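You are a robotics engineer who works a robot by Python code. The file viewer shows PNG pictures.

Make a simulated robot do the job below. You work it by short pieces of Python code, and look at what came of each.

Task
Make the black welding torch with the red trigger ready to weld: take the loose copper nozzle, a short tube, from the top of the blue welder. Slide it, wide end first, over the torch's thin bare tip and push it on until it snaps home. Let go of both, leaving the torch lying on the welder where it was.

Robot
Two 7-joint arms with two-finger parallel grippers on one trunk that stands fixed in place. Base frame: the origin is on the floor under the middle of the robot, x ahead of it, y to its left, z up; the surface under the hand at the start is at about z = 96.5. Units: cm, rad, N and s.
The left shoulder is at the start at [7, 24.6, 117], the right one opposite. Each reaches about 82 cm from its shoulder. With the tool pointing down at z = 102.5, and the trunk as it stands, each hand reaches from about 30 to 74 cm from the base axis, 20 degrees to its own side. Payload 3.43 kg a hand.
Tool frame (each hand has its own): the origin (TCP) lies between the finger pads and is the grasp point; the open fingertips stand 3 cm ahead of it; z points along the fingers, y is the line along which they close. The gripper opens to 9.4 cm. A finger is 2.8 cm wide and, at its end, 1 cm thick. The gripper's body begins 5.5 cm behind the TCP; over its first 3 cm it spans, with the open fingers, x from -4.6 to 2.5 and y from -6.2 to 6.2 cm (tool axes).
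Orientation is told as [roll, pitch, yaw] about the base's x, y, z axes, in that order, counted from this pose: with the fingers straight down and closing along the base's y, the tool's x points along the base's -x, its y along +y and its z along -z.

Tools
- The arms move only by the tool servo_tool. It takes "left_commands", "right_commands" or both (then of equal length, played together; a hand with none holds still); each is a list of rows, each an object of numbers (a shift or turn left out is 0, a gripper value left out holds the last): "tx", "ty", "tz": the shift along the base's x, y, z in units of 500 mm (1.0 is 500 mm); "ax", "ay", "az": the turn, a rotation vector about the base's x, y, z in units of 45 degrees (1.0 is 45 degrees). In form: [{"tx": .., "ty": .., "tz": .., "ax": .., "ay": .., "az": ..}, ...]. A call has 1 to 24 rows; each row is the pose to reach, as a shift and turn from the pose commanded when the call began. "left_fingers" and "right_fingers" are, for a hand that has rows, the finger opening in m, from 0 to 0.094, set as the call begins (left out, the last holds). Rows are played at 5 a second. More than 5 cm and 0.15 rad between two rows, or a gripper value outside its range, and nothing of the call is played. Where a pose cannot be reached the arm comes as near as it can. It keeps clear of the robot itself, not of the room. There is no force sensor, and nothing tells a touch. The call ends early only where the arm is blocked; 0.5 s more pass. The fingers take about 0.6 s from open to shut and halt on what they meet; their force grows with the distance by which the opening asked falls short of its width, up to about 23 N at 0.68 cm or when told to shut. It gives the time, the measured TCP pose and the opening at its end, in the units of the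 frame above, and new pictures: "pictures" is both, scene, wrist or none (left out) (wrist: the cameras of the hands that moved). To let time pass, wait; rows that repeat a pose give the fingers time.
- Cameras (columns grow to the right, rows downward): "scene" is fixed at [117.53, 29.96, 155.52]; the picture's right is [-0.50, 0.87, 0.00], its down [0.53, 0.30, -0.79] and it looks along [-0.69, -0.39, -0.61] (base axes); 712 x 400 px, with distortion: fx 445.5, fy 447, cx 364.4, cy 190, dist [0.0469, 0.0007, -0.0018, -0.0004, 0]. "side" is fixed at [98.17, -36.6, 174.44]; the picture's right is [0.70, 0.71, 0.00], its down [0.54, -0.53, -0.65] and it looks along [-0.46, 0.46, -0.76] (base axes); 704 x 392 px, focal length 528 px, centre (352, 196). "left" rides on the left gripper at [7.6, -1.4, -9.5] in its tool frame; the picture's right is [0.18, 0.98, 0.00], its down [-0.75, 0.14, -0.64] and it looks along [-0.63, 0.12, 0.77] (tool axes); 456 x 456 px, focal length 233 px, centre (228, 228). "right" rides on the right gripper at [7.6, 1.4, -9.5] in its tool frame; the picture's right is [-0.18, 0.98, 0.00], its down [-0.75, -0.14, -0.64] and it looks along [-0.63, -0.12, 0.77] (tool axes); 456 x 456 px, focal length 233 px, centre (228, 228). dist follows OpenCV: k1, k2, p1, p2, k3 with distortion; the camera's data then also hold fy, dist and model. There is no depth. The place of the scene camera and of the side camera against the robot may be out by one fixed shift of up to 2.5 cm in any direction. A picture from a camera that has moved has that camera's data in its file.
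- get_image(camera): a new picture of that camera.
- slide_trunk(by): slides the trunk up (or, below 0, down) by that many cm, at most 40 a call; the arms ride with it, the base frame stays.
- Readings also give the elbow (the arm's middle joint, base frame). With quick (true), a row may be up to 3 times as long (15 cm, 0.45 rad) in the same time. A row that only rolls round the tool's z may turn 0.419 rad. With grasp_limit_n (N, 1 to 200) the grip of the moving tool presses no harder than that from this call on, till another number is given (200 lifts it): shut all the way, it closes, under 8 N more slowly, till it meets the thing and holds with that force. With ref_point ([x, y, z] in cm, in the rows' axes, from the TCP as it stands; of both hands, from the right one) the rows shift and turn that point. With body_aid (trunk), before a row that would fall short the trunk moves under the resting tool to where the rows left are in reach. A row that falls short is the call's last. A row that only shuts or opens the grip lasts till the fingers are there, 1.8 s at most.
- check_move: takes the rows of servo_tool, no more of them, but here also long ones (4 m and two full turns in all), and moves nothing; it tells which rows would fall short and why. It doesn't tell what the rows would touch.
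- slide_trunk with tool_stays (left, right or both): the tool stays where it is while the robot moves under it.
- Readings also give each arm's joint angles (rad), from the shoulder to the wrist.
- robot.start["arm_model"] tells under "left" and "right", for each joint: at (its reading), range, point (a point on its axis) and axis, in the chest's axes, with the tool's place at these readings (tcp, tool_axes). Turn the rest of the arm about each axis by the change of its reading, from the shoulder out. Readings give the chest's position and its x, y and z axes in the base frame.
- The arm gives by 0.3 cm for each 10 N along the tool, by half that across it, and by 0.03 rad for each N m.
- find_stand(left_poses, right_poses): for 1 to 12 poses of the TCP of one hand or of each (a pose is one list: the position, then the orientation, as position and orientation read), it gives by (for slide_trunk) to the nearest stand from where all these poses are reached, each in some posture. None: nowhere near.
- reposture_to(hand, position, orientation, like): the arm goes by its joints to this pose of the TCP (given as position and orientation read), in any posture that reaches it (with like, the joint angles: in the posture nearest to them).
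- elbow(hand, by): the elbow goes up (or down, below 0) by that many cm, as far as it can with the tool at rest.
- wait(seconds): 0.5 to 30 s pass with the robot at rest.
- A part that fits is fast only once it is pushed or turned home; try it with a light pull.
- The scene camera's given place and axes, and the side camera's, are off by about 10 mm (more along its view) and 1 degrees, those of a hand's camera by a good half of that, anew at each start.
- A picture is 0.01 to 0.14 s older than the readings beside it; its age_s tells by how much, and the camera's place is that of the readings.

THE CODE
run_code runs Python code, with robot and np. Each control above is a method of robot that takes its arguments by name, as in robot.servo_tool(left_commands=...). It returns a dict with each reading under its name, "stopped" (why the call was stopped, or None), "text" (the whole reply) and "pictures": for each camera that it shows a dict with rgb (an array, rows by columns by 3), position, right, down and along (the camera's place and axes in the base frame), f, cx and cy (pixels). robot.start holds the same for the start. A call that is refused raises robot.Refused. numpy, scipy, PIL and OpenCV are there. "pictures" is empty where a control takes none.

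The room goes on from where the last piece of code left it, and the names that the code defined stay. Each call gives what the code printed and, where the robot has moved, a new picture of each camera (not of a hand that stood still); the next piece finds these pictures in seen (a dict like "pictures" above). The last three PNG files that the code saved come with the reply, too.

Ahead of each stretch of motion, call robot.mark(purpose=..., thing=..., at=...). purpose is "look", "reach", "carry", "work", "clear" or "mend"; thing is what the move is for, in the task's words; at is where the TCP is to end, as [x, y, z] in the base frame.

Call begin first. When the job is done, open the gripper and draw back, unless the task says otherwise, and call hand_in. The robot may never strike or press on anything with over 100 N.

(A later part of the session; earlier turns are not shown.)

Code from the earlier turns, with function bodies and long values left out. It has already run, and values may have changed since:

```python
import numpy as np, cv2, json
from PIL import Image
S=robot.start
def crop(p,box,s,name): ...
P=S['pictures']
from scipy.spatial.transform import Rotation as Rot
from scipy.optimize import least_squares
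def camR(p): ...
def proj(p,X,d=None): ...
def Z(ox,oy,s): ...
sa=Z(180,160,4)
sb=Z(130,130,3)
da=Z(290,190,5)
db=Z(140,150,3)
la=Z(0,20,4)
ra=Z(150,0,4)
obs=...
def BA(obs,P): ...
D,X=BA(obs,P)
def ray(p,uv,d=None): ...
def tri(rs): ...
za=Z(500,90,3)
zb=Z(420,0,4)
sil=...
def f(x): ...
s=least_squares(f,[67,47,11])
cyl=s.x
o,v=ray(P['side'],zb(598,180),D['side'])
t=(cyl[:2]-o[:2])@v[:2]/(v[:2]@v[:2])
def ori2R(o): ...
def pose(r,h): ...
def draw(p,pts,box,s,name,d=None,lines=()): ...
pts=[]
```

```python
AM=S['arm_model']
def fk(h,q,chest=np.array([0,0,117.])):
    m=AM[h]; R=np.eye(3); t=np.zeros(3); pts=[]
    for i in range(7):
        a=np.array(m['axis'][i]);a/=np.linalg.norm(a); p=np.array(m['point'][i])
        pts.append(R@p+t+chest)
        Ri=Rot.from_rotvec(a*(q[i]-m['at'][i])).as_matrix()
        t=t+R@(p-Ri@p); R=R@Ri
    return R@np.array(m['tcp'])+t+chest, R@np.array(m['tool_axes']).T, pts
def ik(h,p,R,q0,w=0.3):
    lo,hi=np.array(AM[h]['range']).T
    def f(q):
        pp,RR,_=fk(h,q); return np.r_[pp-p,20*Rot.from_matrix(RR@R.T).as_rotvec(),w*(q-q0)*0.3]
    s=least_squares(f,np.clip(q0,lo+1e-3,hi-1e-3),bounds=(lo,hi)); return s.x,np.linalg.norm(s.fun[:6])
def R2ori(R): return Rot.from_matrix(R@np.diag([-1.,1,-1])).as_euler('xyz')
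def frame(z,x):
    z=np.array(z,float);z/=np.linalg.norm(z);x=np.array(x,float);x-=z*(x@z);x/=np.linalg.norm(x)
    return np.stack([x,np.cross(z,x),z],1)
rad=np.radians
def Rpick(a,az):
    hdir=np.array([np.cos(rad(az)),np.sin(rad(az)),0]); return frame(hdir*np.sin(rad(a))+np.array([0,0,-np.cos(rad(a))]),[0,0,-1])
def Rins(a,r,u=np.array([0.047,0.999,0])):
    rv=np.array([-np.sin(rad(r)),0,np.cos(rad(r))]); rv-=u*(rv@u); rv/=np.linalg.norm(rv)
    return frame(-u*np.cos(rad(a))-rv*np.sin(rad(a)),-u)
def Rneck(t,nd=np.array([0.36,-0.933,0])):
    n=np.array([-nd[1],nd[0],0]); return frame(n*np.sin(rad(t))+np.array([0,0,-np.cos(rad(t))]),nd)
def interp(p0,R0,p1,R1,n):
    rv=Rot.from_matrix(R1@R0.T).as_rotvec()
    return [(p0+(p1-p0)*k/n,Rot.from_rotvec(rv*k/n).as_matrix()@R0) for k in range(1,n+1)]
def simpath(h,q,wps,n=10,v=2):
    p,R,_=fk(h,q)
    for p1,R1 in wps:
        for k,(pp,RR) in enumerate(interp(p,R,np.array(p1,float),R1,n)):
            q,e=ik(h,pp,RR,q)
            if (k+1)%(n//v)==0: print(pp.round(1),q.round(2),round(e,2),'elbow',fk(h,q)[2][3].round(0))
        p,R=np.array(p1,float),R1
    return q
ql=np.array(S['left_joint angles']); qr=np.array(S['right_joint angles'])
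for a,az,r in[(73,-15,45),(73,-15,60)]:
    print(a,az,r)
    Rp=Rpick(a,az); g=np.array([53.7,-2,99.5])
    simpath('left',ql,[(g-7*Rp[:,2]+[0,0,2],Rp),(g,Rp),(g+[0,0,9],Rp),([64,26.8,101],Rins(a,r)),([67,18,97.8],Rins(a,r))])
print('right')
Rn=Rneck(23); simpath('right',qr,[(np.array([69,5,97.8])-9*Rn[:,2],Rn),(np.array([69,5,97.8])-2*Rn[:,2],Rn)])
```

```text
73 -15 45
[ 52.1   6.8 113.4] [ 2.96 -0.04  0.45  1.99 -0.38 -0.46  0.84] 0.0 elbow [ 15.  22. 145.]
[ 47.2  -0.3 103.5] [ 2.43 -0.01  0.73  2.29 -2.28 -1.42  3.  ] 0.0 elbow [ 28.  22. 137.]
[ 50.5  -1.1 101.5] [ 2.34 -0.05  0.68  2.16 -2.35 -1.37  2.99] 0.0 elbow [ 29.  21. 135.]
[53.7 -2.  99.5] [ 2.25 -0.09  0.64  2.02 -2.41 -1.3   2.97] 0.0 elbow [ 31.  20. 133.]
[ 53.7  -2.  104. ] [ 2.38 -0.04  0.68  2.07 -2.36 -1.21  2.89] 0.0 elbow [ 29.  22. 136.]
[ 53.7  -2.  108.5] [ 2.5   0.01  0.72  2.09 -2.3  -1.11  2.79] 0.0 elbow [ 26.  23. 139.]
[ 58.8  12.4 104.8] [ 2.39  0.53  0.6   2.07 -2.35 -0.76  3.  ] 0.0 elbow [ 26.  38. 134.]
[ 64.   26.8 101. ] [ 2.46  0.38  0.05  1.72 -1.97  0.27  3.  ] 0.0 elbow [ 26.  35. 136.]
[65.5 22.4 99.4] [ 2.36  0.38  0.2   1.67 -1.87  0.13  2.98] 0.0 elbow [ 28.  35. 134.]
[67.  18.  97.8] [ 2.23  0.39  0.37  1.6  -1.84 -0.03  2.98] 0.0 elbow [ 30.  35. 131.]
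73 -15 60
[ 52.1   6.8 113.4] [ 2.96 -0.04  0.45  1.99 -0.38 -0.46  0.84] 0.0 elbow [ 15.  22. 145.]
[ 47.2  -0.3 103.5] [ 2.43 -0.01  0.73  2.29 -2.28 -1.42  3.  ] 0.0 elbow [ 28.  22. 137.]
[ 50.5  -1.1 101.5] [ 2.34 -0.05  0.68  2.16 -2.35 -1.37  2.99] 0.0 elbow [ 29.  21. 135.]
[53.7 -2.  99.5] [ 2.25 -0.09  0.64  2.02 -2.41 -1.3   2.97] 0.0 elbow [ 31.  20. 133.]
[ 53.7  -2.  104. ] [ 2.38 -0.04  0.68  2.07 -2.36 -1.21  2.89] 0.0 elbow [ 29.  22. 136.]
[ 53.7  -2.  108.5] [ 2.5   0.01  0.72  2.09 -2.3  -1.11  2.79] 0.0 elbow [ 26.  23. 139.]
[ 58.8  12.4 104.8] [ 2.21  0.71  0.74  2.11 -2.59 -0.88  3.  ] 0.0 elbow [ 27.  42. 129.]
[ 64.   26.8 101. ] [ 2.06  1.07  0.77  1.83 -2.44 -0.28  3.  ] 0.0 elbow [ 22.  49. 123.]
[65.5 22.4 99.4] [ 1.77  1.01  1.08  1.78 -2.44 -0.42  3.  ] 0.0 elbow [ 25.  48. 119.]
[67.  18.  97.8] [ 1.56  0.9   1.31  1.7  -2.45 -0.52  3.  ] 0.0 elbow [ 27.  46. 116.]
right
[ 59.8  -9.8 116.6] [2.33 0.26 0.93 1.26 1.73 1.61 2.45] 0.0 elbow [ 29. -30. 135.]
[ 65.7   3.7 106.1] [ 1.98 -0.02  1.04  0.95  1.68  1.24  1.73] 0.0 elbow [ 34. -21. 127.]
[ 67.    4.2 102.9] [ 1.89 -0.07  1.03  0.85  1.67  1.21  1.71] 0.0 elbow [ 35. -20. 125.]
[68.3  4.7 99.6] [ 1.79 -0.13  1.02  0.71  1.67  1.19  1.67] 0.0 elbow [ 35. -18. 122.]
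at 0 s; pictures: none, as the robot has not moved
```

```python
def rows_for(p0,R0,poses):
    out=[]
    for p,R in poses:
        d=(np.array(p)-p0)/50; rv=Rot.from_matrix(R@R0.T).as_rotvec()/(np.pi/4)
        out.append(dict(tx=float(d[0]),ty=float(d[1]),tz=float(d[2]),ax=float(rv[0]),ay=float(rv[1]),az=float(rv[2])))
    return out
g=np.array([53.7,-2,99.5])
for a,az,r in[(73,-15,75),(73,0,75),(73,-25,75)]:
    print(a,az,r)
    Rp=Rpick(a,az); pre=g-8*Rp[:,2]+[0,0,2]
    q,e=ik('left',pre,Rp,np.array([2.5,0.06,0.48,2.2,0.3,1.4,-0.5])); print(q.round(2),e)
    if az==-15:
        for s in np.linspace(0,1,9):
            p,R,pts=fk('left',ql+(q-ql)*s); print('  js',p.round(1),R[:,2].round(2),'cam',(p+R@[7.6,-1.4,-9.5]).round(1))
    simpath('left',q,[(g,Rp),(g+[0,0,9],Rp),([64,26.8,101],Rins(a,r)),([67,18,97.8],Rins(a,r))])
pl,Rl=pose(S,'left')
Rp=Rpick(73,-15); pre=g-8*Rp[:,2]+[0,0,2]
c=robot.check_move(left_commands=rows_for(pl,Rl,interp(pl,Rl,pre,Rp,12)+[(g,Rp),(g+[0,0,9],Rp),([64,26.8,101],Rins(73,75)),([67,18,97.8],Rins(73,75))]))
print(c)
```

```text
73 -15 75
[ 2.6  -0.18  0.69  2.32  0.15  1.31 -0.71] 0.00011230368762757435
  js [ 57.   13.8 123.3] [ 0.  0. -1.] cam [ 49.4  12.4 132.8]
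  js [ 57.2   6.4 118.9] [ 0.08 -0.19 -0.98] cam [ 48.8   7.5 127.8]
  js [ 56.8   0.2 115.1] [ 0.17 -0.35 -0.92] cam [ 47.6   3.2 122.6]
  js [ 56.2  -4.4 111.9] [ 0.29 -0.47 -0.84] cam [ 46.1  -0.3 117.5]
  js [ 55.1  -7.2 109.2] [ 0.42 -0.53 -0.74] cam [ 44.2  -2.8 112.7]
  js [ 53.7  -8.1 106.9] [ 0.56 -0.53 -0.63] cam [ 42.2  -4.  108.2]
  js [ 51.8  -7.1 105.2] [ 0.7  -0.48 -0.52] cam [ 40.1  -3.7 104.4]
  js [ 49.4  -4.3 104.1] [ 0.83 -0.38 -0.41] cam [ 37.7  -1.8 101.4]
  js [ 46.3  -0.  103.8] [ 0.92 -0.25 -0.29] cam [35.   1.6 99.3]
[ 50.   -1.  101.7] [ 2.49 -0.23  0.62  2.18  0.11  1.27 -0.69] 0.0 elbow [ 26.  16. 138.]
[53.7 -2.  99.5] [ 2.37 -0.26  0.56  2.02  0.08  1.22 -0.68] 0.0 elbow [ 28.  16. 135.]
[ 53.7  -2.  104. ] [ 2.49 -0.18  0.61  2.07  0.17  1.13 -0.73] 0.0 elbow [ 26.  18. 138.]
[ 53.7  -2.  108.5] [ 2.6  -0.11  0.66  2.09  0.27  1.03 -0.79] 0.0 elbow [ 24.  20. 140.]
[ 58.8  12.4 104.8] [ 2.31  0.58  0.54  2.12 -0.26  0.92 -0.23] 0.0 elbow [ 27.  39. 132.]
[ 64.   26.8 101. ] [ 1.9   1.13  0.86  1.86 -0.57  0.41  0.57] 0.0 elbow [ 21.  50. 120.]
[65.5 22.4 99.4] [ 1.83  0.97  0.88  1.81 -0.57  0.53  0.57] 0.0 elbow [ 25.  47. 120.]
[67.  18.  97.8] [ 1.77  0.81  0.9   1.73 -0.55  0.62  0.57] 0.0 elbow [ 28.  44. 119.]
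73 0 75
[ 2.56 -0.3   0.84  2.17  0.53  1.46 -0.89] 0.00044501488444429507
[ 49.9  -2.  101.7] [ 2.46 -0.33  0.73  2.05  0.47  1.4  -0.86] 0.0 elbow [ 26.  14. 136.]
[53.7 -2.  99.5] [ 2.35 -0.34  0.63  1.92  0.42  1.34 -0.85] 0.0 elbow [ 28.  13. 134.]
[ 53.7  -2.  104. ] [ 2.45 -0.26  0.7   1.96  0.49  1.3  -0.92] 0.0 elbow [ 26.  15. 137.]
[ 53.7  -2.  108.5] [ 2.55 -0.18  0.75  1.99  0.57  1.25 -1.01] 0.0 elbow [ 24.  17. 139.]
[ 58.8  12.4 104.8] [ 2.31  0.53  0.59  2.12 -0.04  1.02 -0.35] 0.0 elbow [ 28.  38. 133.]
[ 64.   26.8 101. ] [ 1.83  1.15  0.94  1.86 -0.52  0.4   0.49] 0.0 elbow [ 21.  50. 119.]
[65.5 22.4 99.4] [ 1.77  1.    0.96  1.81 -0.53  0.51  0.49] 0.0 elbow [ 25.  48. 119.]
[67.  18.  97.8] [ 1.71  0.84  0.98  1.73 -0.51  0.61  0.49] 0.0 elbow [ 28.  45. 118.]
73 -25 75
[ 2.59 -0.07  0.57  2.37 -0.16  1.24 -0.63] 0.0003086673577412816
[ 50.2  -0.4 101.7] [ 2.47 -0.13  0.54  2.22 -0.18  1.2  -0.62] 0.0 elbow [ 27.  20. 138.]
[53.7 -2.  99.5] [ 2.35 -0.17  0.51  2.05 -0.18  1.15 -0.61] 0.0 elbow [ 29.  18. 135.]
[ 53.7  -2.  104. ] [ 2.47 -0.1   0.55  2.1  -0.1   1.04 -0.62] 0.0 elbow [ 27.  20. 138.]
[ 53.7  -2.  108.5] [ 2.6  -0.04  0.59  2.12 -0.    0.92 -0.64] 0.0 elbow [ 24.  22. 140.]
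[ 58.8  12.4 104.8] [ 2.3   0.62  0.52  2.11 -0.42  0.85 -0.13] 0.0 elbow [ 27.  40. 131.]
[ 64.   26.8 101. ] [ 1.95  1.11  0.79  1.86 -0.62  0.43  0.64] 0.0 elbow [ 21.  50. 121.]
[65.5 22.4 99.4] [ 1.88  0.95  0.82  1.81 -0.6   0.55  0.63] 0.0 elbow [ 25.  47. 121.]
[67.  18.  97.8] [ 1.81  0.79  0.84  1.73 -0.57  0.64  0.62] 0.0 elbow [ 29.  44. 120.]
{'stopped': None, 'text': 'every row is in reach', 'every row is in reach': '', 'pictures': {}}
at 0 s; pictures: scene, side
```

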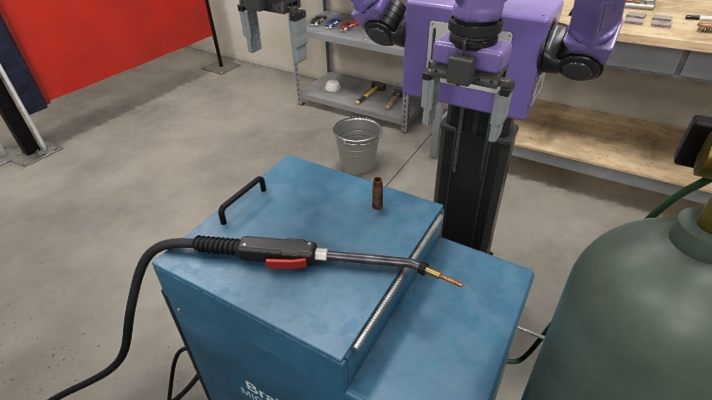

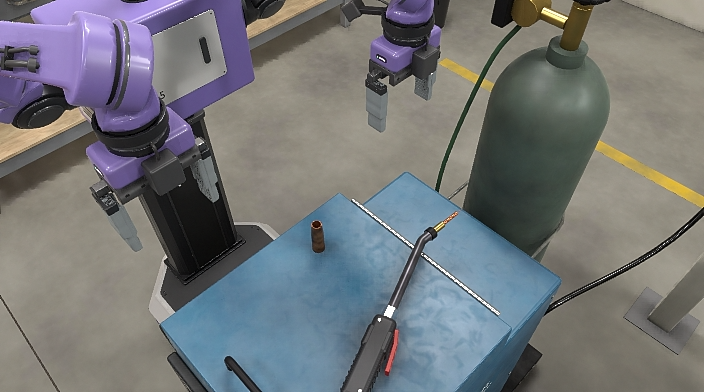

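```python
crop(P['left'],(30,140,430,380),4,'a.png')
crop(P['right'],(20,140,420,380),4,'b.png')
```

```text
at 0 s; pictures: a.png, b.png
```

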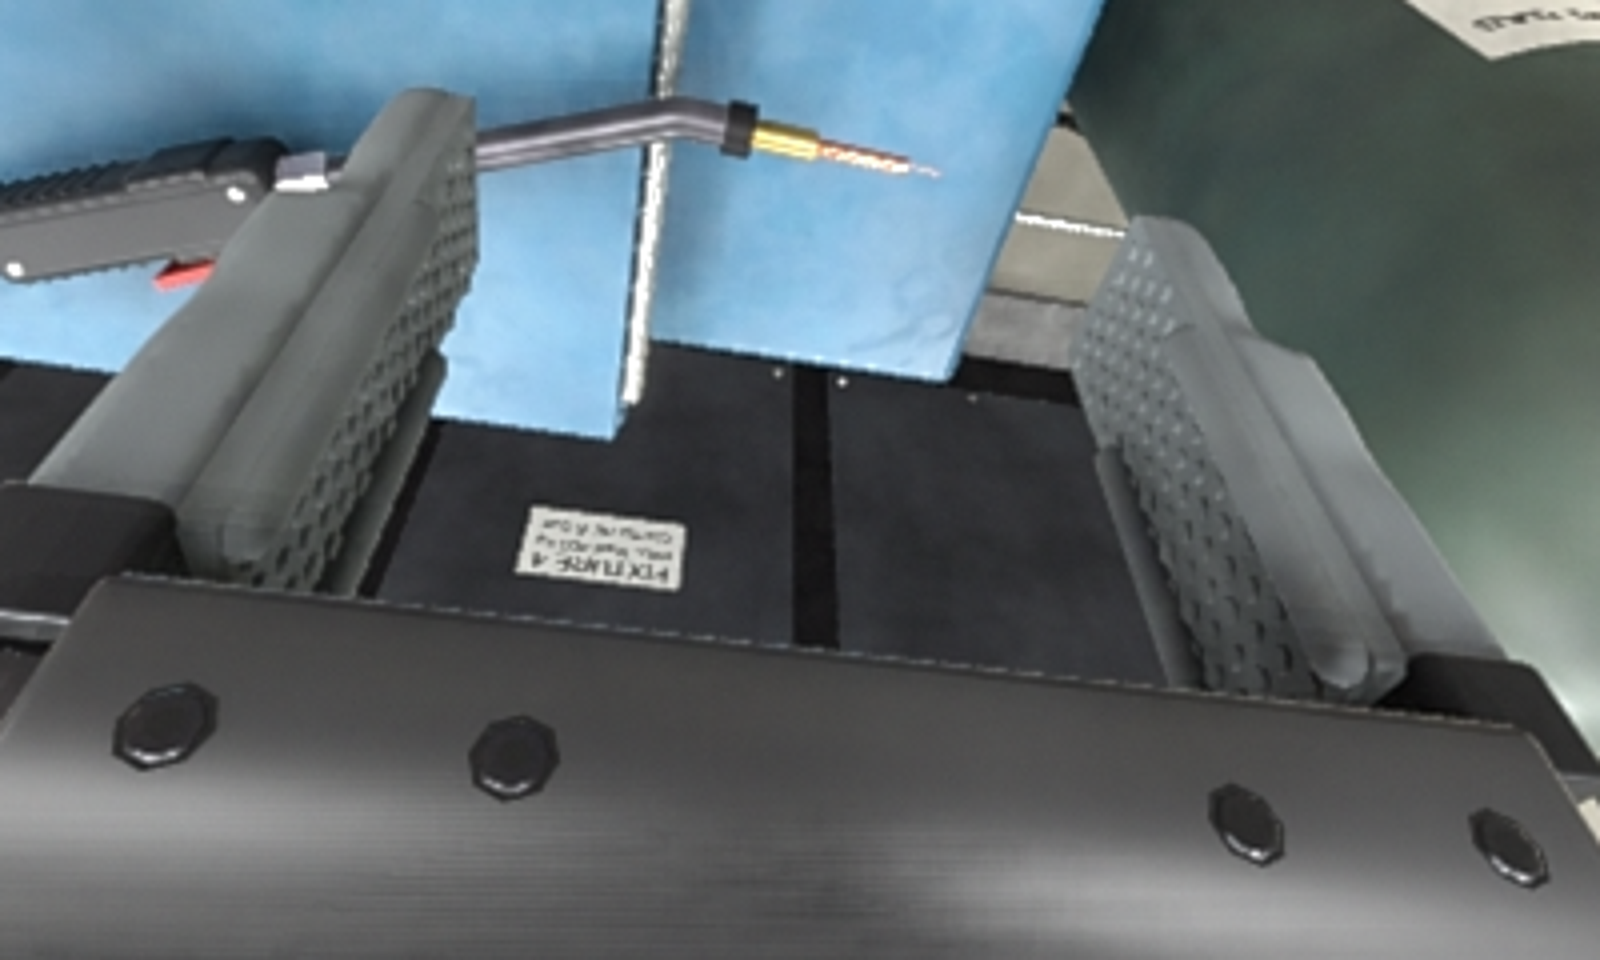

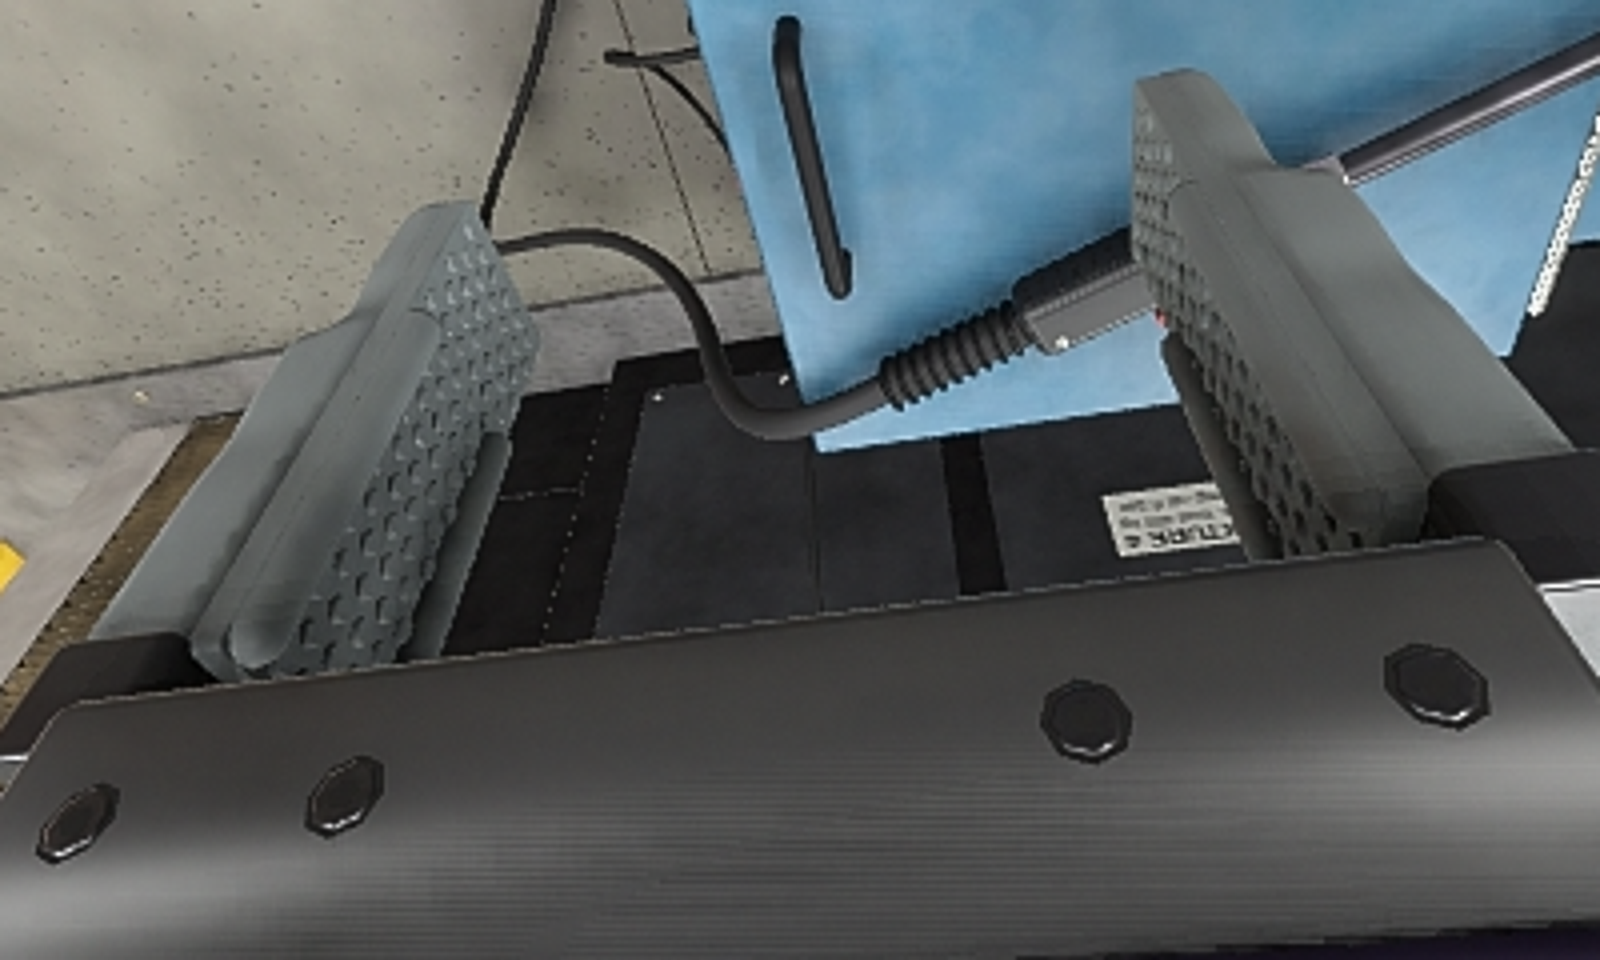

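```python
MOUNT={'left':dict(position=np.array([7.57,-1.4,-9.46]),right=[0.183,0.983,0],down=[-0.754,0.141,-0.642],along=[-0.631,0.117,0.767],f=232.8,cx=228.,cy=228.),
       'right':dict(position=np.array([7.57,1.4,-9.46]),right=[-0.183,0.983,0],down=[-0.754,-0.141,-0.642],along=[-0.631,-0.117,0.767],f=232.8,cx=228.,cy=228.)}
FR={}   # frame key -> (cam, pic, {hand:(p,R)})
def addframes(tag,r,pics):
    for c,p in pics.items(): FR[tag+c]=(c,p,{h:pose(r,h) for h in('left','right')})
addframes('0',S,P)
W=[]  # world obs: (name, frame, uv, sigma)
for n,o in obs.items():
    for c,uv in o.items(): W.append((n,'0'+c,uv,1.5 if n=='nut' else 0.4))
T=[]  # tool obs: (name, hand, sign, frame, uv, sigma)
zl=Z(30,140,4); zr=Z(20,140,4)
for n,l1,l2,r1,r2,sg in[('ftn',(473,97),(1132,217),(473,202),(1135,80),0.7),('ftf',(478,255),(1070,360),(539,335),(1132,240),1.5),
   ('so',(165,725),(1509,848),(78,822),(1437,686),0.3),('si',(514,757),(1246,824),(345,796),(1086,721),0.3),('bc',(105,577),(1530,728),(70,703),(1500,539),1.0)]:
    T+=[(n,'left',-1,'0left',zl(*l1),sg),(n,'left',1,'0left',zl(*l2),sg),(n,'right',-1,'0right',zr(*r1),sg),(n,'right',1,'0right',zr(*r2),sg)]
z1=Z(80,60,4); z2=Z(220,0,4)
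T+=[('fof','left',-1,'0side',z1(1206,290),0.8),('fon','left',-1,'0side',z1(1152,255),0.8),('ftf','left',1,'0side',z1(1391,161),0.8),('ftn','left',1,'0side',z1(1338,133),0.8),
    ('fof','right',-1,'0side',z1(226,768),0.8),('ftf','right',1,'0side',z1(538,571),0.8),
    ('ftf','right',-1,'0scene',z2(131,211),0.8),('ftn','right',-1,'0scene',z2(165,195),0.8),('fof','right',1,'0scene',z2(311,254),0.8),('fon','right',1,'0scene',z2(346,236),0.8),
    ('ftf','left',-1,'0scene',z2(829,501),0.8),('ftf','left',1,'0scene',z2(1075,564),0.8)]
TP={'ftn':([1.25,4.7,3],[.15,.04,.06]),'ftf':([-1.25,4.7,3],[.15,.04,.06]),'fon':([1.2,5.5,2.95],[.15,.15,.1]),'fof':([-1.2,5.5,2.95],[.15,.15,.1]),
    'so':([2,4,-6.5],[2,2,2]),'si':([2,2,-6.5],[2,2,2]),'bc':([2,5,-5.5],[2,2,.3])}
CAMS=['scene','side','left','right']
LEVEL=['c_nr','c_nl','c_fl','c_fr']
def BA2(verbose=True,X0={}):
    wn=sorted({w[0] for w in W}); tn=list(TP); mv=[k for k in FR if FR[k][0] in('left','right') and any(w[1]==k for w in W)]
    def un(x):
        D={c:x[6*i:6*i+6] for i,c in enumerate(CAMS)}; o=24
        X=dict(zip(wn,x[o:o+3*len(wn)].reshape(-1,3))); o+=3*len(wn)
        Y=dict(zip(tn,x[o:o+3*len(tn)].reshape(-1,3))); o+=3*len(tn)
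        E=dict(zip(mv,x[o:].reshape(-1,6))); return D,X,Y,E
    def res(x):
        D,X,Y,E=un(x); rw=[];rt=[]
        for n,k,uv,sg in W:
            c,p,_=FR[k]; rw.append(proj(p,X[n],D[c]+E.get(k,0))-uv)
        for n,h,s,k,uv,sg in T:
            c,p,ps=FR[k]; y=Y[n]*[1,s,1]
            rt.append((proj(MOUNT[h],y,D[c]) if c==h else proj(p,ps[h][0]+ps[h][1]@y,D[c]+E.get(k,0)))-uv)
        return np.array(rw),np.array(rt)
    sw=np.array([w[3] for w in W])[:,None]; st=np.array([t[5] for t in T])[:,None]
    def f(x):
        D,X,Y,E=un(x); rw,rt=res(x); r=[(rw/sw).ravel(),(rt/st).ravel()]
        for c in CAMS:
            sp,sr=(1.5,0.012) if c in('scene','side') else (0.4,0.008)
            r+=[D[c][:3]/sp,D[c][3:]/sr]
        for n in tn: r.append((Y[n]-TP[n][0])/TP[n][1])
        for k in mv: r+=[E[k][:3]/0.05,E[k][3:]/0.0015]
        zs=np.array([X[n][2] for n in LEVEL]); r.append((zs-zs.mean())/0.1)
        return np.concatenate(r)
    x0=np.r_[np.zeros(24),np.ravel([X0.get(n,[60,0,97.]) for n in wn]),np.ravel([TP[n][0] for n in tn]),np.zeros(6*len(mv))]
    s=least_squares(f,x0,loss='soft_l1',x_scale='jac',max_nfev=60); D,X,Y,E=un(s.x); rw,rt=res(s.x)
    C=np.linalg.pinv(s.jac.T@s.jac); _,SX,_,_=un(np.sqrt(np.diag(C)))
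    if verbose:
        for n in wn: print(n,X[n].round(2),'+-',SX[n].round(2),{w[1]:r.round(1).tolist() for w,r in zip(W,rw) if w[0]==n and np.abs(r).max()>0.6})
        for n in tn: print(n,Y[n].round(2),[(t[3],r.round(1).tolist()) for t,r in zip(T,rt) if t[0]==n and np.abs(r).max()>0.8])
        for c in CAMS: print(c,D[c].round(3))
    return D,X,Y,E
D,X,Y,E=BA2(X0=X)
```

```text
c_fl [86.89  9.53 95.87] +- [0.16 0.11 0.17] {}
c_fr [ 86.94 -30.1   95.96] +- [0.18 0.14 0.17] {}
c_nl [46.91  9.61 95.97] +- [0.2  0.1  0.17] {}
c_nr [ 47.   -30.05  95.97] +- [0.16 0.1  0.16] {}
collar [66.62 13.47 98.08] +- [0.14 0.08 0.14] {}
h_f [84.11 10.33 95.86] +- [0.16 0.1  0.18] {}
h_n [50.03 10.37 95.83] +- [0.15 0.08 0.16] {}
junc [66.81 16.64 98.14] +- [0.15 0.09 0.15] {}
low_nl [47.34 29.65 86.99] +- [0.2  0.16 0.23] {'0left': [0.8, 0.2]}
ntop [ 53.91  -2.   103.08] +- [0.13 0.06 0.11] {}
nut [71.73 -2.35 98.16] +- [0.27 0.23 0.33] {'0scene': [1.4, -0.0], '0side': [-1.3, 1.7], '0right': [1.0, 1.0]}
screw1 [72.36 -5.87 99.78] +- [0.14 0.07 0.14] {}
screw2 [ 77.92 -15.74  99.81] +- [0.14 0.09 0.15] {'0scene': [0.7, -0.2]}
tipend [66.94 20.5  98.07] +- [0.15 0.09 0.15] {}
trig [ 78.49 -10.68  98.8 ] +- [0.14 0.08 0.16] {}
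ftn [1.27 4.77 2.98] [('0left', [0.4, -1.0])]
ftf [-1.33  4.77  2.98] [('0left', [-0.3, -3.4]), ('0right', [0.8, 0.0]), ('0scene', [-1.1, -0.2]), ('0scene', [-1.0, -0.1])]
fon [1.35 5.7  2.99] [('0scene', [-0.6, -1.0])]
fof [-1.25  5.68  2.99] []
so [ 2.41  3.86 -6.5 ] []
si [ 2.42  2.11 -6.51] []
bc [ 2.31  4.65 -5.61] [('0left', [-1.3, 0.2]), ('0right', [-0.8, 0.6])]
scene [ 1.534 -0.624  0.598  0.013  0.005 -0.015]
side [-0.278 -1.325  1.732  0.01   0.003  0.002]
left [-0.18  -0.271  0.466 -0.001 -0.003  0.004]
right [ 0.317 -0.045  0.536 -0.003 -0.001 -0.007]
at 0 s; pictures: none, as the robot has not moved
```

```python
def handpts(h,w=9.4):
    pts=[]
    for z in np.linspace(-5.5,3,7):
        for x in(-1.4,1.4):
            for s in(-1,1):
                for y in(w/2,w/2+(1.0 if z>0.5 else 1.6)): pts.append([x,s*y,z])
    for z in(-5.5,-8.5,-11):
        for y in np.linspace(-6.2,6.2,5):
            for x in(-2.5,2.5): pts.append([x,y,z])
        for y in(-2,2): pts.append([-4.6,y,z])
    m=MOUNT[h]; Rc=camR(m)
    for a in(-1.9,1.9):
        for b in(-1.9,1.9):
            for c in(0.3,-3.2): pts.append(m['position']+Rc.T@[a,b,c])
    for z in(-13,-16,-19,-22):
        for t in np.linspace(0,2*np.pi,8,endpoint=False): pts.append([5*np.cos(t),5*np.sin(t),z])
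    return np.array(pts)
def dbox(q,lo,hi): return np.linalg.norm(np.maximum(0,np.maximum(np.array(lo)-q,q-np.array(hi))),axis=1)
def clear(h,p,R,w=9.4):
    q=p+handpts(h,w)@R.T
    dw=min(dbox(q,[46.9,-30.1,0],[87,10.7,96.1]).min(),dbox(q,[46.9,-30,0],[87,30,87.1]).min())
    dn=dbox(q,[52.7,-3.2,96],[55.1,-0.8,103.1]).min()
    dc=(np.linalg.norm(q-np.c_[np.tile([67.2,45.2],(len(q),1)),np.minimum(q[:,2],108.5)],axis=1)-10.9).min()
    return 'welder %.1f nozzle %.1f bottle %.1f'%(dw,dn,dc)
g=np.array([53.9,-2,99.7]); Rp=Rpick(73,-15)
pre=g-9*Rp[:,2]+[0,0,3.5]
qpre,e=ik('left',pre,Rp,np.array([2.6,0.0,0.6,2.3,0.15,1.3,-0.7])); print(pre,qpre.round(2),e)
for s in np.linspace(0,1,11):
    p,R,pts=fk('left',ql+(qpre-ql)*s); print(p.round(1),clear('left',p,R))
print(clear('left',g,Rp,4.5))
for r in(60,70,80):
    print(r,clear('left',np.array([67.2,26.5,98.1]),Rins(73,r),2.4),'|',clear('left',np.array([66.8,17.6,98.1]),Rins(73,r),2.4))
print(R2ori(Rp))
```

```text
[ 45.58652485   0.22758895 105.83134534] [ 2.64 -0.1   0.73  2.37  0.19  1.3  -0.78] 0.00011262121683891284
[ 57.   13.8 123.3] welder 24.2 nozzle 19.4 bottle 18.7
[ 57.    7.8 119.9] welder 20.0 nozzle 15.0 bottle 23.1
[ 56.8   2.6 117.1] welder 16.3 nozzle 11.9 bottle 27.3
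[ 56.3  -1.8 114.6] welder 13.3 nozzle 7.2 bottle 29.9
[ 55.6  -5.1 112.5] welder 11.0 nozzle 4.4 bottle 31.7
[ 54.6  -7.2 110.7] welder 9.2 nozzle 2.9 bottle 33.2
[ 53.5  -8.1 109.1] welder 7.9 nozzle 2.1 bottle 34.3
[ 52.   -7.7 107.7] welder 7.0 nozzle 0.9 bottle 35.0
[ 50.3  -6.1 106.7] welder 6.6 nozzle 0.0 bottle 35.3
[ 48.1  -3.4 106. ] welder 6.8 nozzle 1.2 bottle 34.9
[ 45.6   0.2 105.8] welder 7.5 nozzle 6.1 bottle 32.7
welder 1.4 nozzle 0.8 bottle 32.2
60 welder 7.5 nozzle 20.2 bottle 1.6 | welder 4.6 nozzle 11.4 bottle 10.0
70 welder 6.8 nozzle 20.2 bottle 1.8 | welder 4.6 nozzle 11.3 bottle 10.3
80 welder 5.7 nozzle 20.2 bottle 2.0 | welder 3.7 nozzle 11.3 bottle 10.5
[ 0.         -1.27409035 -0.26179939]
at 0 s; pictures: none, as the robot has not moved
```

```python
def f(x):
    r=[]
    for c,uv in sil[:8]:
        o,v=ray(P[c],uv,D[c]); n=np.array([-v[1],v[0]]);n/=np.linalg.norm(n)
        r.append(abs((x[:2]-o[:2])@n)-x[2])
    return r
s=least_squares(f,[67,47,11]); print(s.x,np.round(s.fun,2))
print('reg',tri([ray(P['scene'],za(527,218),D['scene']),ray(P['side'],zb(286,92),D['side'])]))
# hose points by epipolar matching
hs=[za(620,272),za(560,298),za(500,335),za(450,378)]
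hd=np.array([zb(400,108),zb(340,168),zb(300,220),zb(250,310),zb(200,412),zb(150,520),zb(100,645),zb(70,760)])
hd=np.concatenate([np.linspace(hd[i],hd[i+1],12) for i in range(len(hd)-1)])
for uv in hs+[za(150,700),za(100,765),za(50,812)]:
    print(min([tri([ray(P['scene'],uv,D['scene']),ray(P['side'],u,D['side'])]) for u in hd],key=lambda t:t[1][0]))
for pre,a in[([44.5,1.5,111.5],68),([43.5,2,110],73)]:
    pre=np.array(pre); Rq=Rpick(a,-15)
    qpre,e=ik('left',pre,Rq,np.array([2.6,0.0,0.6,2.3,0.15,1.1,-0.7])); print(pre,qpre.round(2),e)
    for s in np.linspace(0.3,1,8):
        p,R,pts=fk('left',ql+(qpre-ql)*s); print(p.round(1),clear('left',p,R))
```

```text
[67.23474383 45.26210941 10.82523762] [-0.1   0.07  0.03 -0.09  0.01  0.08  0.07 -0.07]
reg (array([ 53.42744186,  41.96306642, 121.24338066]), [0.32, 0.32])
(array([ 57.50558637,  44.79871976, 121.55269695]), [0.14, 0.14])
(array([ 56.55726885,  43.69074194, 119.26738208]), [0.03, 0.03])
(array([ 55.41659246,  42.65342286, 116.03443233]), [0.0, 0.0])
(array([ 54.83094779,  41.83982689, 112.76327681]), [0.09, 0.09])
(array([52.7623834 , 35.38939652, 80.6100888 ]), [0.02, 0.02])
(array([54.75557272, 34.59610004, 79.05006347]), [2.67, 2.67])
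(array([57.33879386, 33.01286047, 79.5282816 ]), [4.83, 4.83])
[ 44.5   1.5 111.5] [ 2.86  0.08  0.78  2.43  0.48  1.   -0.89] 0.0005389438159103571
[ 54.6  -1.4 118.4] welder 16.9 nozzle 10.4 bottle 30.7
[ 53.5  -4.6 117.5] welder 15.7 nozzle 8.7 bottle 32.7
[ 52.4  -6.7 116.6] welder 14.9 nozzle 7.9 bottle 34.2
[ 51.3  -7.5 115.6] welder 14.1 nozzle 7.3 bottle 35.2
[ 50.   -7.1 114.5] welder 13.5 nozzle 6.6 bottle 35.7
[ 48.5  -5.4 113.4] welder 13.0 nozzle 6.0 bottle 35.9
[ 46.7  -2.5 112.3] welder 12.8 nozzle 6.6 bottle 34.7
[ 44.5   1.5 111.5] welder 13.0 nozzle 9.4 bottle 32.2
[ 43.5   2.  110. ] [ 2.82  0.01  0.77  2.48  0.3   1.2  -0.79] 0.00024126222750063021
[ 55.   -1.6 116.9] welder 15.5 nozzle 9.0 bottle 30.5
[ 53.9  -4.8 115.4] welder 13.8 nozzle 6.8 bottle 32.4
[ 52.7  -6.7 114.1] welder 12.5 nozzle 5.6 bottle 33.9
[ 51.4  -7.5 112.9] welder 11.6 nozzle 4.8 bottle 35.0
[ 49.8  -6.9 111.8] welder 11.0 nozzle 4.0 bottle 35.5
[ 48.1  -5.1 110.9] welder 10.8 nozzle 3.8 bottle 35.7
[ 46.   -2.  110.3] welder 10.9 nozzle 5.5 bottle 34.5
[ 43.5   2.  110. ] welder 11.7 nozzle 9.3 bottle 32.1
at 0 s; pictures: none, as the robot has not moved
```

```python
pre=np.array([45.0,1.5,111.0]); Rq=Rpick(70,-15)
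qpre,e=ik('left',pre,Rq,np.array([2.6,0.0,0.6,2.3,0.15,1.1,-0.7]))
robot.mark(purpose='reach',thing='copper nozzle',at=[53.9,-2.0,99.7])
r1=robot.reposture_to(hand='left',position=pre.tolist(),orientation=R2ori(Rq).tolist(),like=qpre.tolist())
print(r1['text'])
```

```text
t: 4.0
left_position: [44.98, 1.48, 110.95]
left_orientation: [-0.005, -1.224, -0.257]
left_gripper_width: 9.42
left_joint angles: [2.82, 0.073, 0.77, 2.424, 0.394, 1.073, -0.871]
left_elbow: [18.42, 24.5, 143.8]
right_position: [53.94, -23.38, 127.12]
right_orientation: [0.0, 0.001, -0.002]
right_gripper_width: 9.38
right_joint angles: [2.597, 0.421, 0.705, 1.185, 1.763, 2.115, 2.826]
right_elbow: [23.19, -34.65, 139.06]
trunk travel left (down, up): [-75.0, 9.0]
chest position: [0.02, -0.03, 116.95]
chest axes: [[1.0, 0.0, -0.0002], [0.0, 1.0, 0.0001], [0.0002, -0.0001, 1.0]]
at 4 s; pictures: scene, left, side
```

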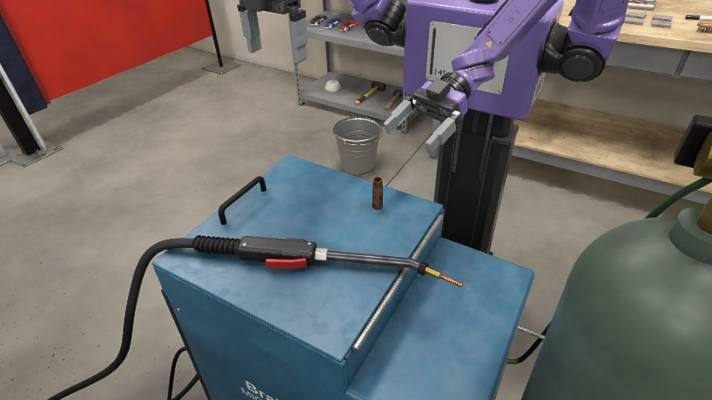

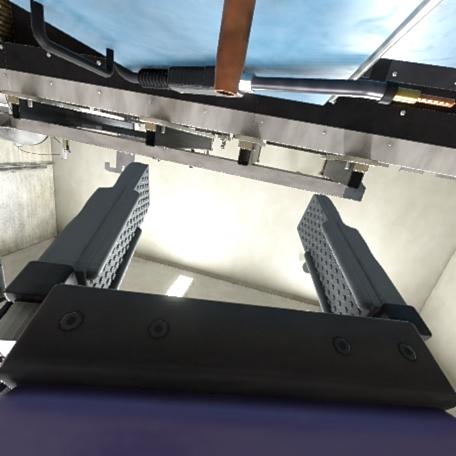

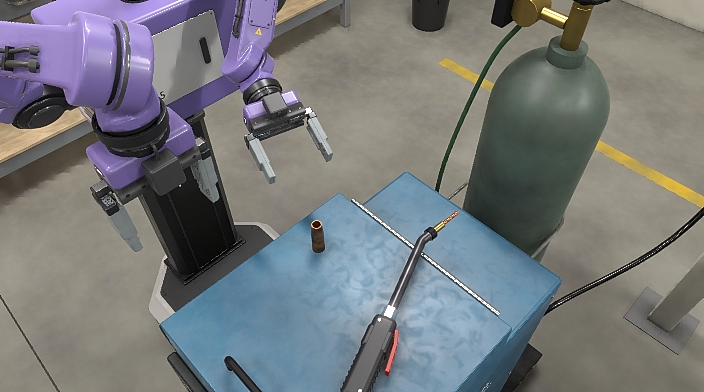

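```python
P1=dict(seen); addframes('1',r1,{k:P1[k] for k in('scene','side','left')})
p=P1['left']; print(p['position'], pose(r1,'left')[1].T@(p['position']-pose(r1,'left')[0]))
draw(p,[X[n] for n in X],(190,0,456,140),5,'a.png',D['left'])
draw(p,[X[n] for n in X],(0,0,266,140),5,'b.png',D['left'])
pl,Rl=pose(r1,'left')
pts=[pl+Rl@(Y[n]*[1,s,1]) for n in('ftn','ftf','fon','fof') for s in(-1,1)]
a=draw(P1['side'],pts,(230,70,350,200),6,None,D['side']); b=draw(P1['scene'],pts,(370,50,490,180),6,None,D['scene'])
Image.fromarray(np.hstack([a,b])).save('c.png')
```

```text
[ 33.59   3.14 107.08] [ 7.52717913 -1.33682388 -9.43499212]
at 4 s; pictures: a.png, b.png, c.png
```

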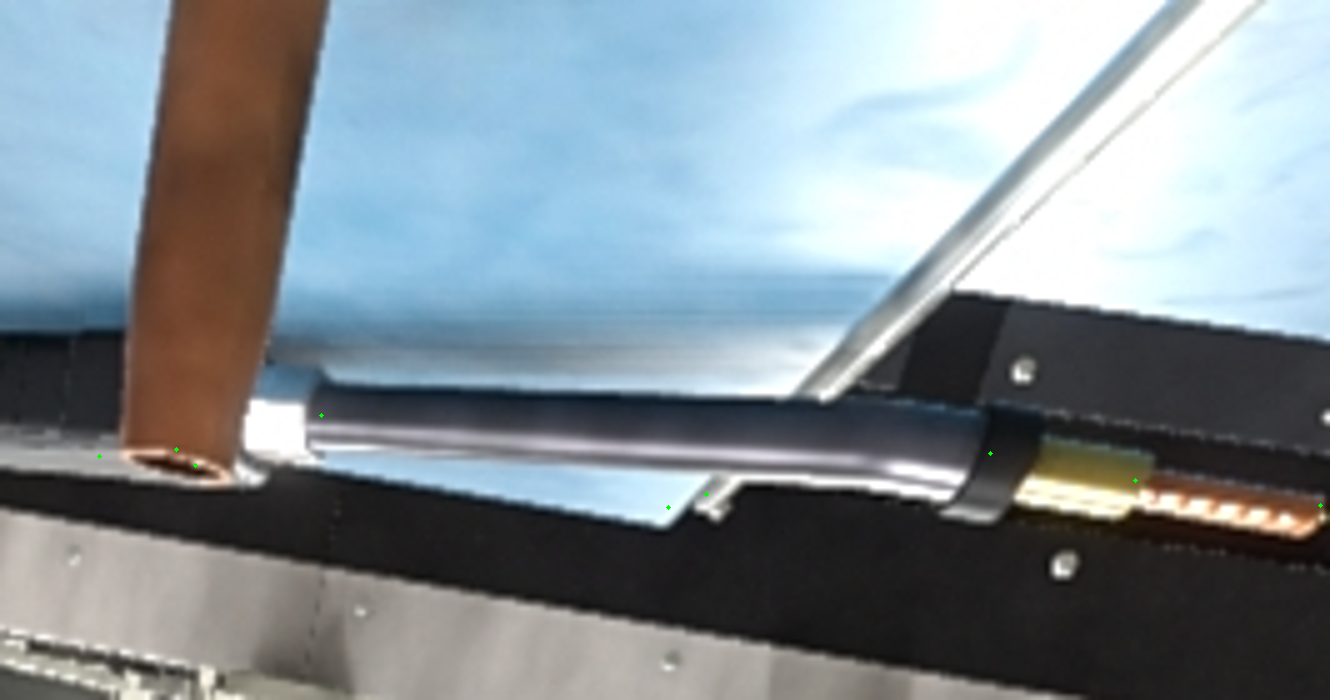

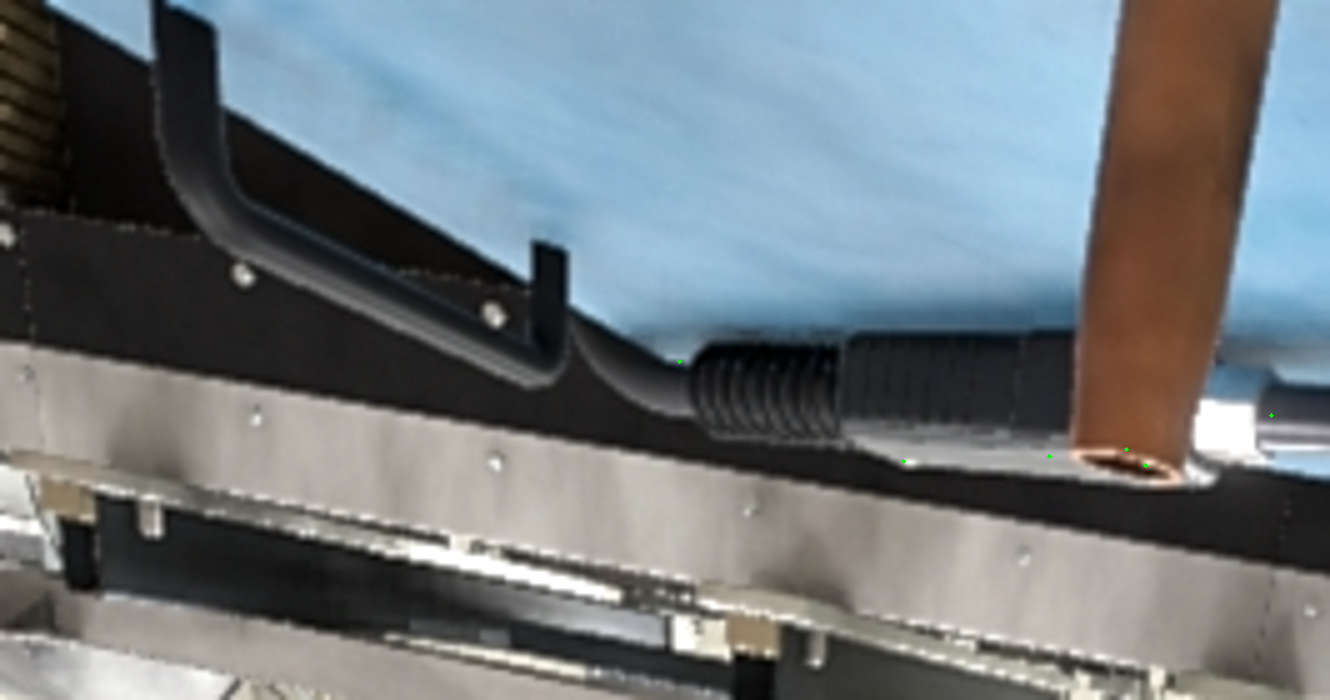

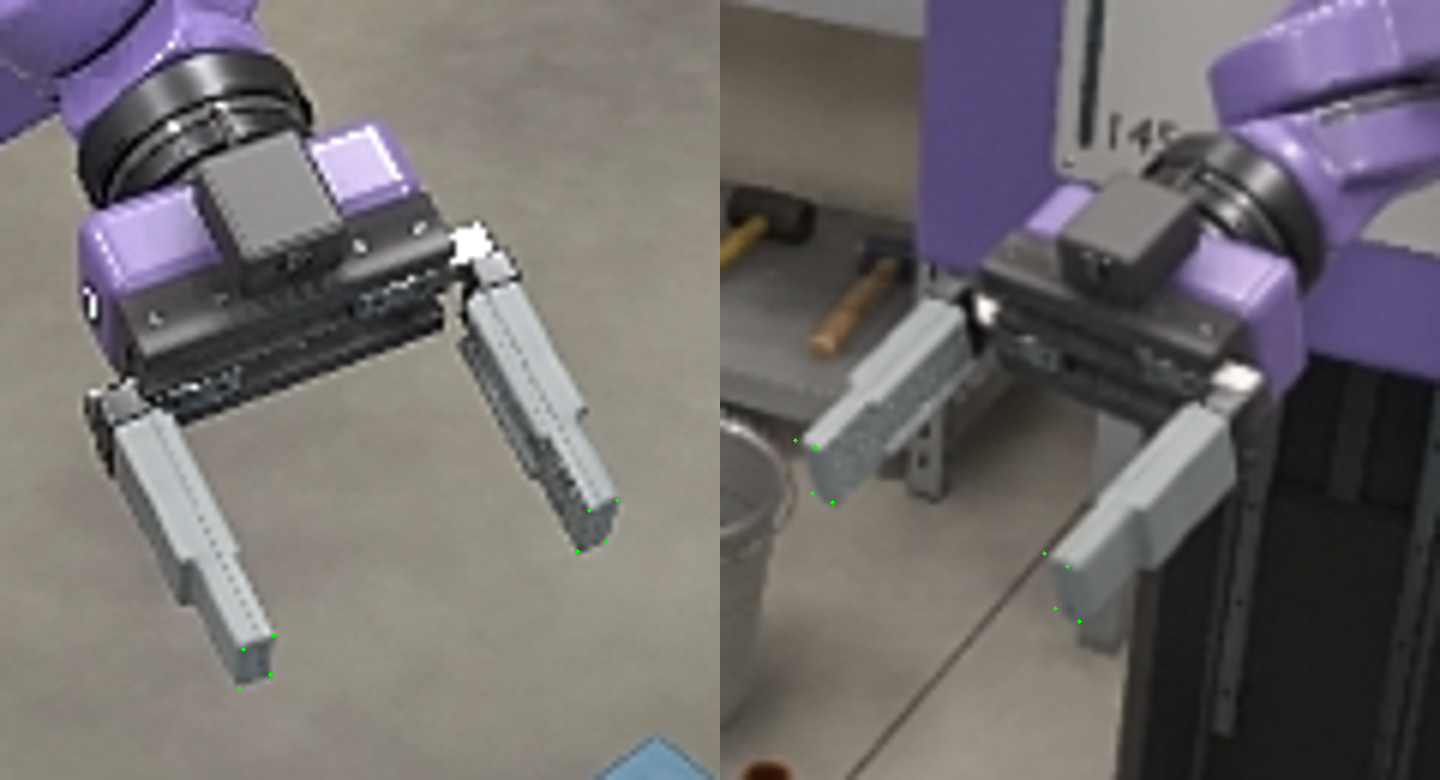

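```python
z=Z(190,0,5)
for n,uv,sg in[('ntop',(178,467),.4),('collar',(992,466),.6),('junc',(1138,487),.6),('tipend',(1317,517),.6),('nut',(314,416),1.5),('c_fl',(664,528),.5),('h_f',(710,510),.6)]:
    W.append((n,'1left',z(*uv),sg))
W.append(('screw2','1left',Z(0,0,5)(908,463),0.7))
z1=Z(230,70,6); z2=Z(370-120,50,6)
T+=[('ftf','left',-1,'1side',z1(272,638),.7),('ftn','left',-1,'1side',z1(270,674),.7),('fon','left',-1,'1side',z1(243,685),.7),('fof','left',1,'1side',z1(618,502),.7),('ftn','left',1,'1side',z1(581,550),.7),('fon','left',1,'1side',z1(606,540),.7),
    ('fof','left',-1,'1scene',z2(803,441),.8),('ftn','left',-1,'1scene',z2(836,503),.8),('ftf','left',1,'1scene',z2(1050,557),.8),('fon','left',1,'1scene',z2(1083,623),.8)]
MOUNT['left']['position']=np.array([7.55,-1.35,-9.45])
D,X,Y,E=BA2(X0=X)
# nozzle width from silhouettes
for uv in[(172,10),(326,10),(146,200),(293,200),(130,330),(270,330),(121,455),(236,470)]:
    o,v=ray(P1['left'],z(*uv),D['left']+E['1left']); n=np.array([-v[1],v[0]]);n/=np.linalg.norm(n)
    t=(X['ntop'][:2]-o[:2])@v[:2]/(v[:2]@v[:2]); print(round((X['ntop'][:2]-o[:2])@n,2),round((o+t*v)[2],2))
```

```text
c_fl [86.89  9.5  96.06] +- [0.12 0.11 0.14] {'1left': [0.5, -1.3]}
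c_fr [ 86.93 -30.03  96.05] +- [0.13 0.13 0.14] {}
c_nl [46.92  9.54 96.07] +- [0.15 0.09 0.14] {}
c_nr [ 47.03 -30.06  96.07] +- [0.11 0.1  0.14] {}
collar [66.56 13.45 98.12] +- [0.08 0.07 0.1 ] {}
h_f [84.08 10.34 95.96] +- [0.11 0.09 0.14] {'1left': [-0.8, -0.7]}
h_n [49.98 10.3  95.87] +- [0.09 0.07 0.13] {}
junc [66.72 16.62 98.11] +- [0.09 0.08 0.1 ] {'0side': [-0.6, 0.2]}
low_nl [47.24 29.56 87.  ] +- [0.14 0.14 0.2 ] {'0side': [-0.7, -0.0], '0left': [0.7, 0.2]}
ntop [ 53.9   -2.04 103.19] +- [0.07 0.05 0.07] {}
nut [71.62 -2.48 98.08] +- [0.23 0.18 0.2 ] {'0scene': [1.1, 0.0], '0side': [-2.3, 2.3], '1left': [1.1, 0.7]}
screw1 [72.33 -5.87 99.82] +- [0.08 0.07 0.11] {}
screw2 [ 77.9  -15.71  99.82] +- [0.09 0.07 0.12] {'0scene': [0.8, 0.0], '1left': [-0.2, 1.2]}
tipend [66.87 20.46 98.1 ] +- [0.09 0.08 0.1 ] {}
trig [ 78.46 -10.66  98.84] +- [0.09 0.07 0.13] {}
ftn [1.28 4.77 2.97] []
ftf [-1.31  4.79  2.97] [('0left', [-0.2, -3.1]), ('0scene', [-1.0, -0.2])]
fon [1.33 5.67 2.95] [('0scene', [-0.6, -1.1])]
fof [-1.23  5.64  2.97] []
so [ 2.4   3.88 -6.5 ] []
si [ 2.41  2.12 -6.51] []
bc [ 2.3   4.66 -5.6 ] [('0left', [-1.5, 0.4]), ('0right', [-0.9, 0.5])]
scene [ 1.576 -0.565  0.7    0.012  0.006 -0.015]
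side [-0.136 -1.414  1.762  0.011  0.005  0.002]
left [-0.245 -0.276  0.424 -0.003 -0.005  0.005]
right [ 0.321 -0.049  0.523 -0.003 -0.001 -0.006]
1.06 97.76
-1.03 97.33
1.05 99.96
-1.04 99.54
1.02 101.58
-1.03 101.18
0.89 103.21
-0.89 103.08
at 4 s; pictures: none, as the robot has not moved
```

```python
CMD={'left':(pre.copy(),Rq.copy()),'right':(np.array([53.92,-23.36,127.13]),ori2R([0,0,0]))}
def bez(pts,s):
    pts=[np.array(p,float) for p in pts]
    while len(pts)>1: pts=[a+(b-a)*s for a,b in zip(pts[:-1],pts[1:])]
    return pts[0]
def ease(t): return 0.35*t+0.65*(3*t*t-2*t**3)
def path(h,ctrl,R1,n,r0=0.,r1=1.):
    p0,R0=CMD[h]; rv=Rot.from_matrix(R1@R0.T).as_rotvec(); out=[]
    for k in range(1,n+1):
        s=ease(k/n); u=float(np.clip((s-r0)/(r1-r0),0,1))
        out.append((bez([p0]+list(ctrl),s),Rot.from_rotvec(rv*u).as_matrix()@R0))
    return out
def go(left=None,right=None,check=False,**kw):
    a={}
    if left is not None: a['left_commands']=rows_for(*CMD['left'],left)
    if right is not None: a['right_commands']=rows_for(*CMD['right'],right)
    if check: return robot.check_move(**a)['text']
    r=robot.servo_tool(**a,**kw)
    for h,ps in(('left',left),('right',right)):
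        if ps is not None:
            CMD[h]=(np.array(ps[-1][0],float),ps[-1][1]); p,R=pose(r,h)
            print(h,p,'err',(p-CMD[h][0]).round(2),Rot.from_matrix(R@CMD[h][1].T).as_rotvec().round(4),'w',r[h+'_gripper_width'],r[h+'_joint angles'],r[h+'_elbow'])
    print('stopped',r['stopped'],'t',r['t'],'chest',r['chest position']); return r
Rp=Rpick(76,-15); g=np.array([53.9,-2.04,99.7])-0.8*Rp[:,2]
ps=path('left',[g-6*Rp[:,2]+[0,0,1.5],g],Rp,11,0,0.8)
for p,R in ps: print(p.round(1),clear('left',p,R,5))
print(go(left=ps,check=True))
robot.mark(purpose='reach',thing='copper nozzle',at=g.tolist())
r2=go(left=ps,left_fingers=0.05)
```

```text
[ 45.2   1.3 110.2] welder 11.8 nozzle 7.6 bottle 33.7
[ 45.7   1.1 109.1] welder 10.7 nozzle 6.5 bottle 33.6
[ 46.2   0.7 107.7] welder 9.4 nozzle 5.4 bottle 33.4
[ 47.    0.4 106.3] welder 7.9 nozzle 4.1 bottle 33.3
[ 47.8  -0.  104.8] welder 6.5 nozzle 3.1 bottle 33.2
[ 48.8  -0.5 103.5] welder 5.2 nozzle 1.7 bottle 33.0
[ 49.8  -0.8 102.3] welder 4.1 nozzle 1.0 bottle 32.9
[ 50.9  -1.2 101.4] welder 3.2 nozzle 1.1 bottle 32.8
[ 51.8  -1.5 100.7] welder 2.5 nozzle 1.0 bottle 32.6
[ 52.6  -1.7 100.2] welder 2.0 nozzle 1.0 bottle 32.5
[53.2 -1.8 99.9] welder 1.7 nozzle 1.0 bottle 32.4
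every row is in reach
left [53.23 -1.94 99.89] err [ 0.08 -0.1  -0.  ] [ 0.0006  0.0013 -0.0022] w 5.06 [2.306, -0.182, 0.592, 2.042, -0.019, 1.347, -0.794] [29.66, 18.01, 134.11]
stopped None t 6.7 chest [0.03, -0.02, 117.0]
at 7 s; pictures: scene, left, side
```

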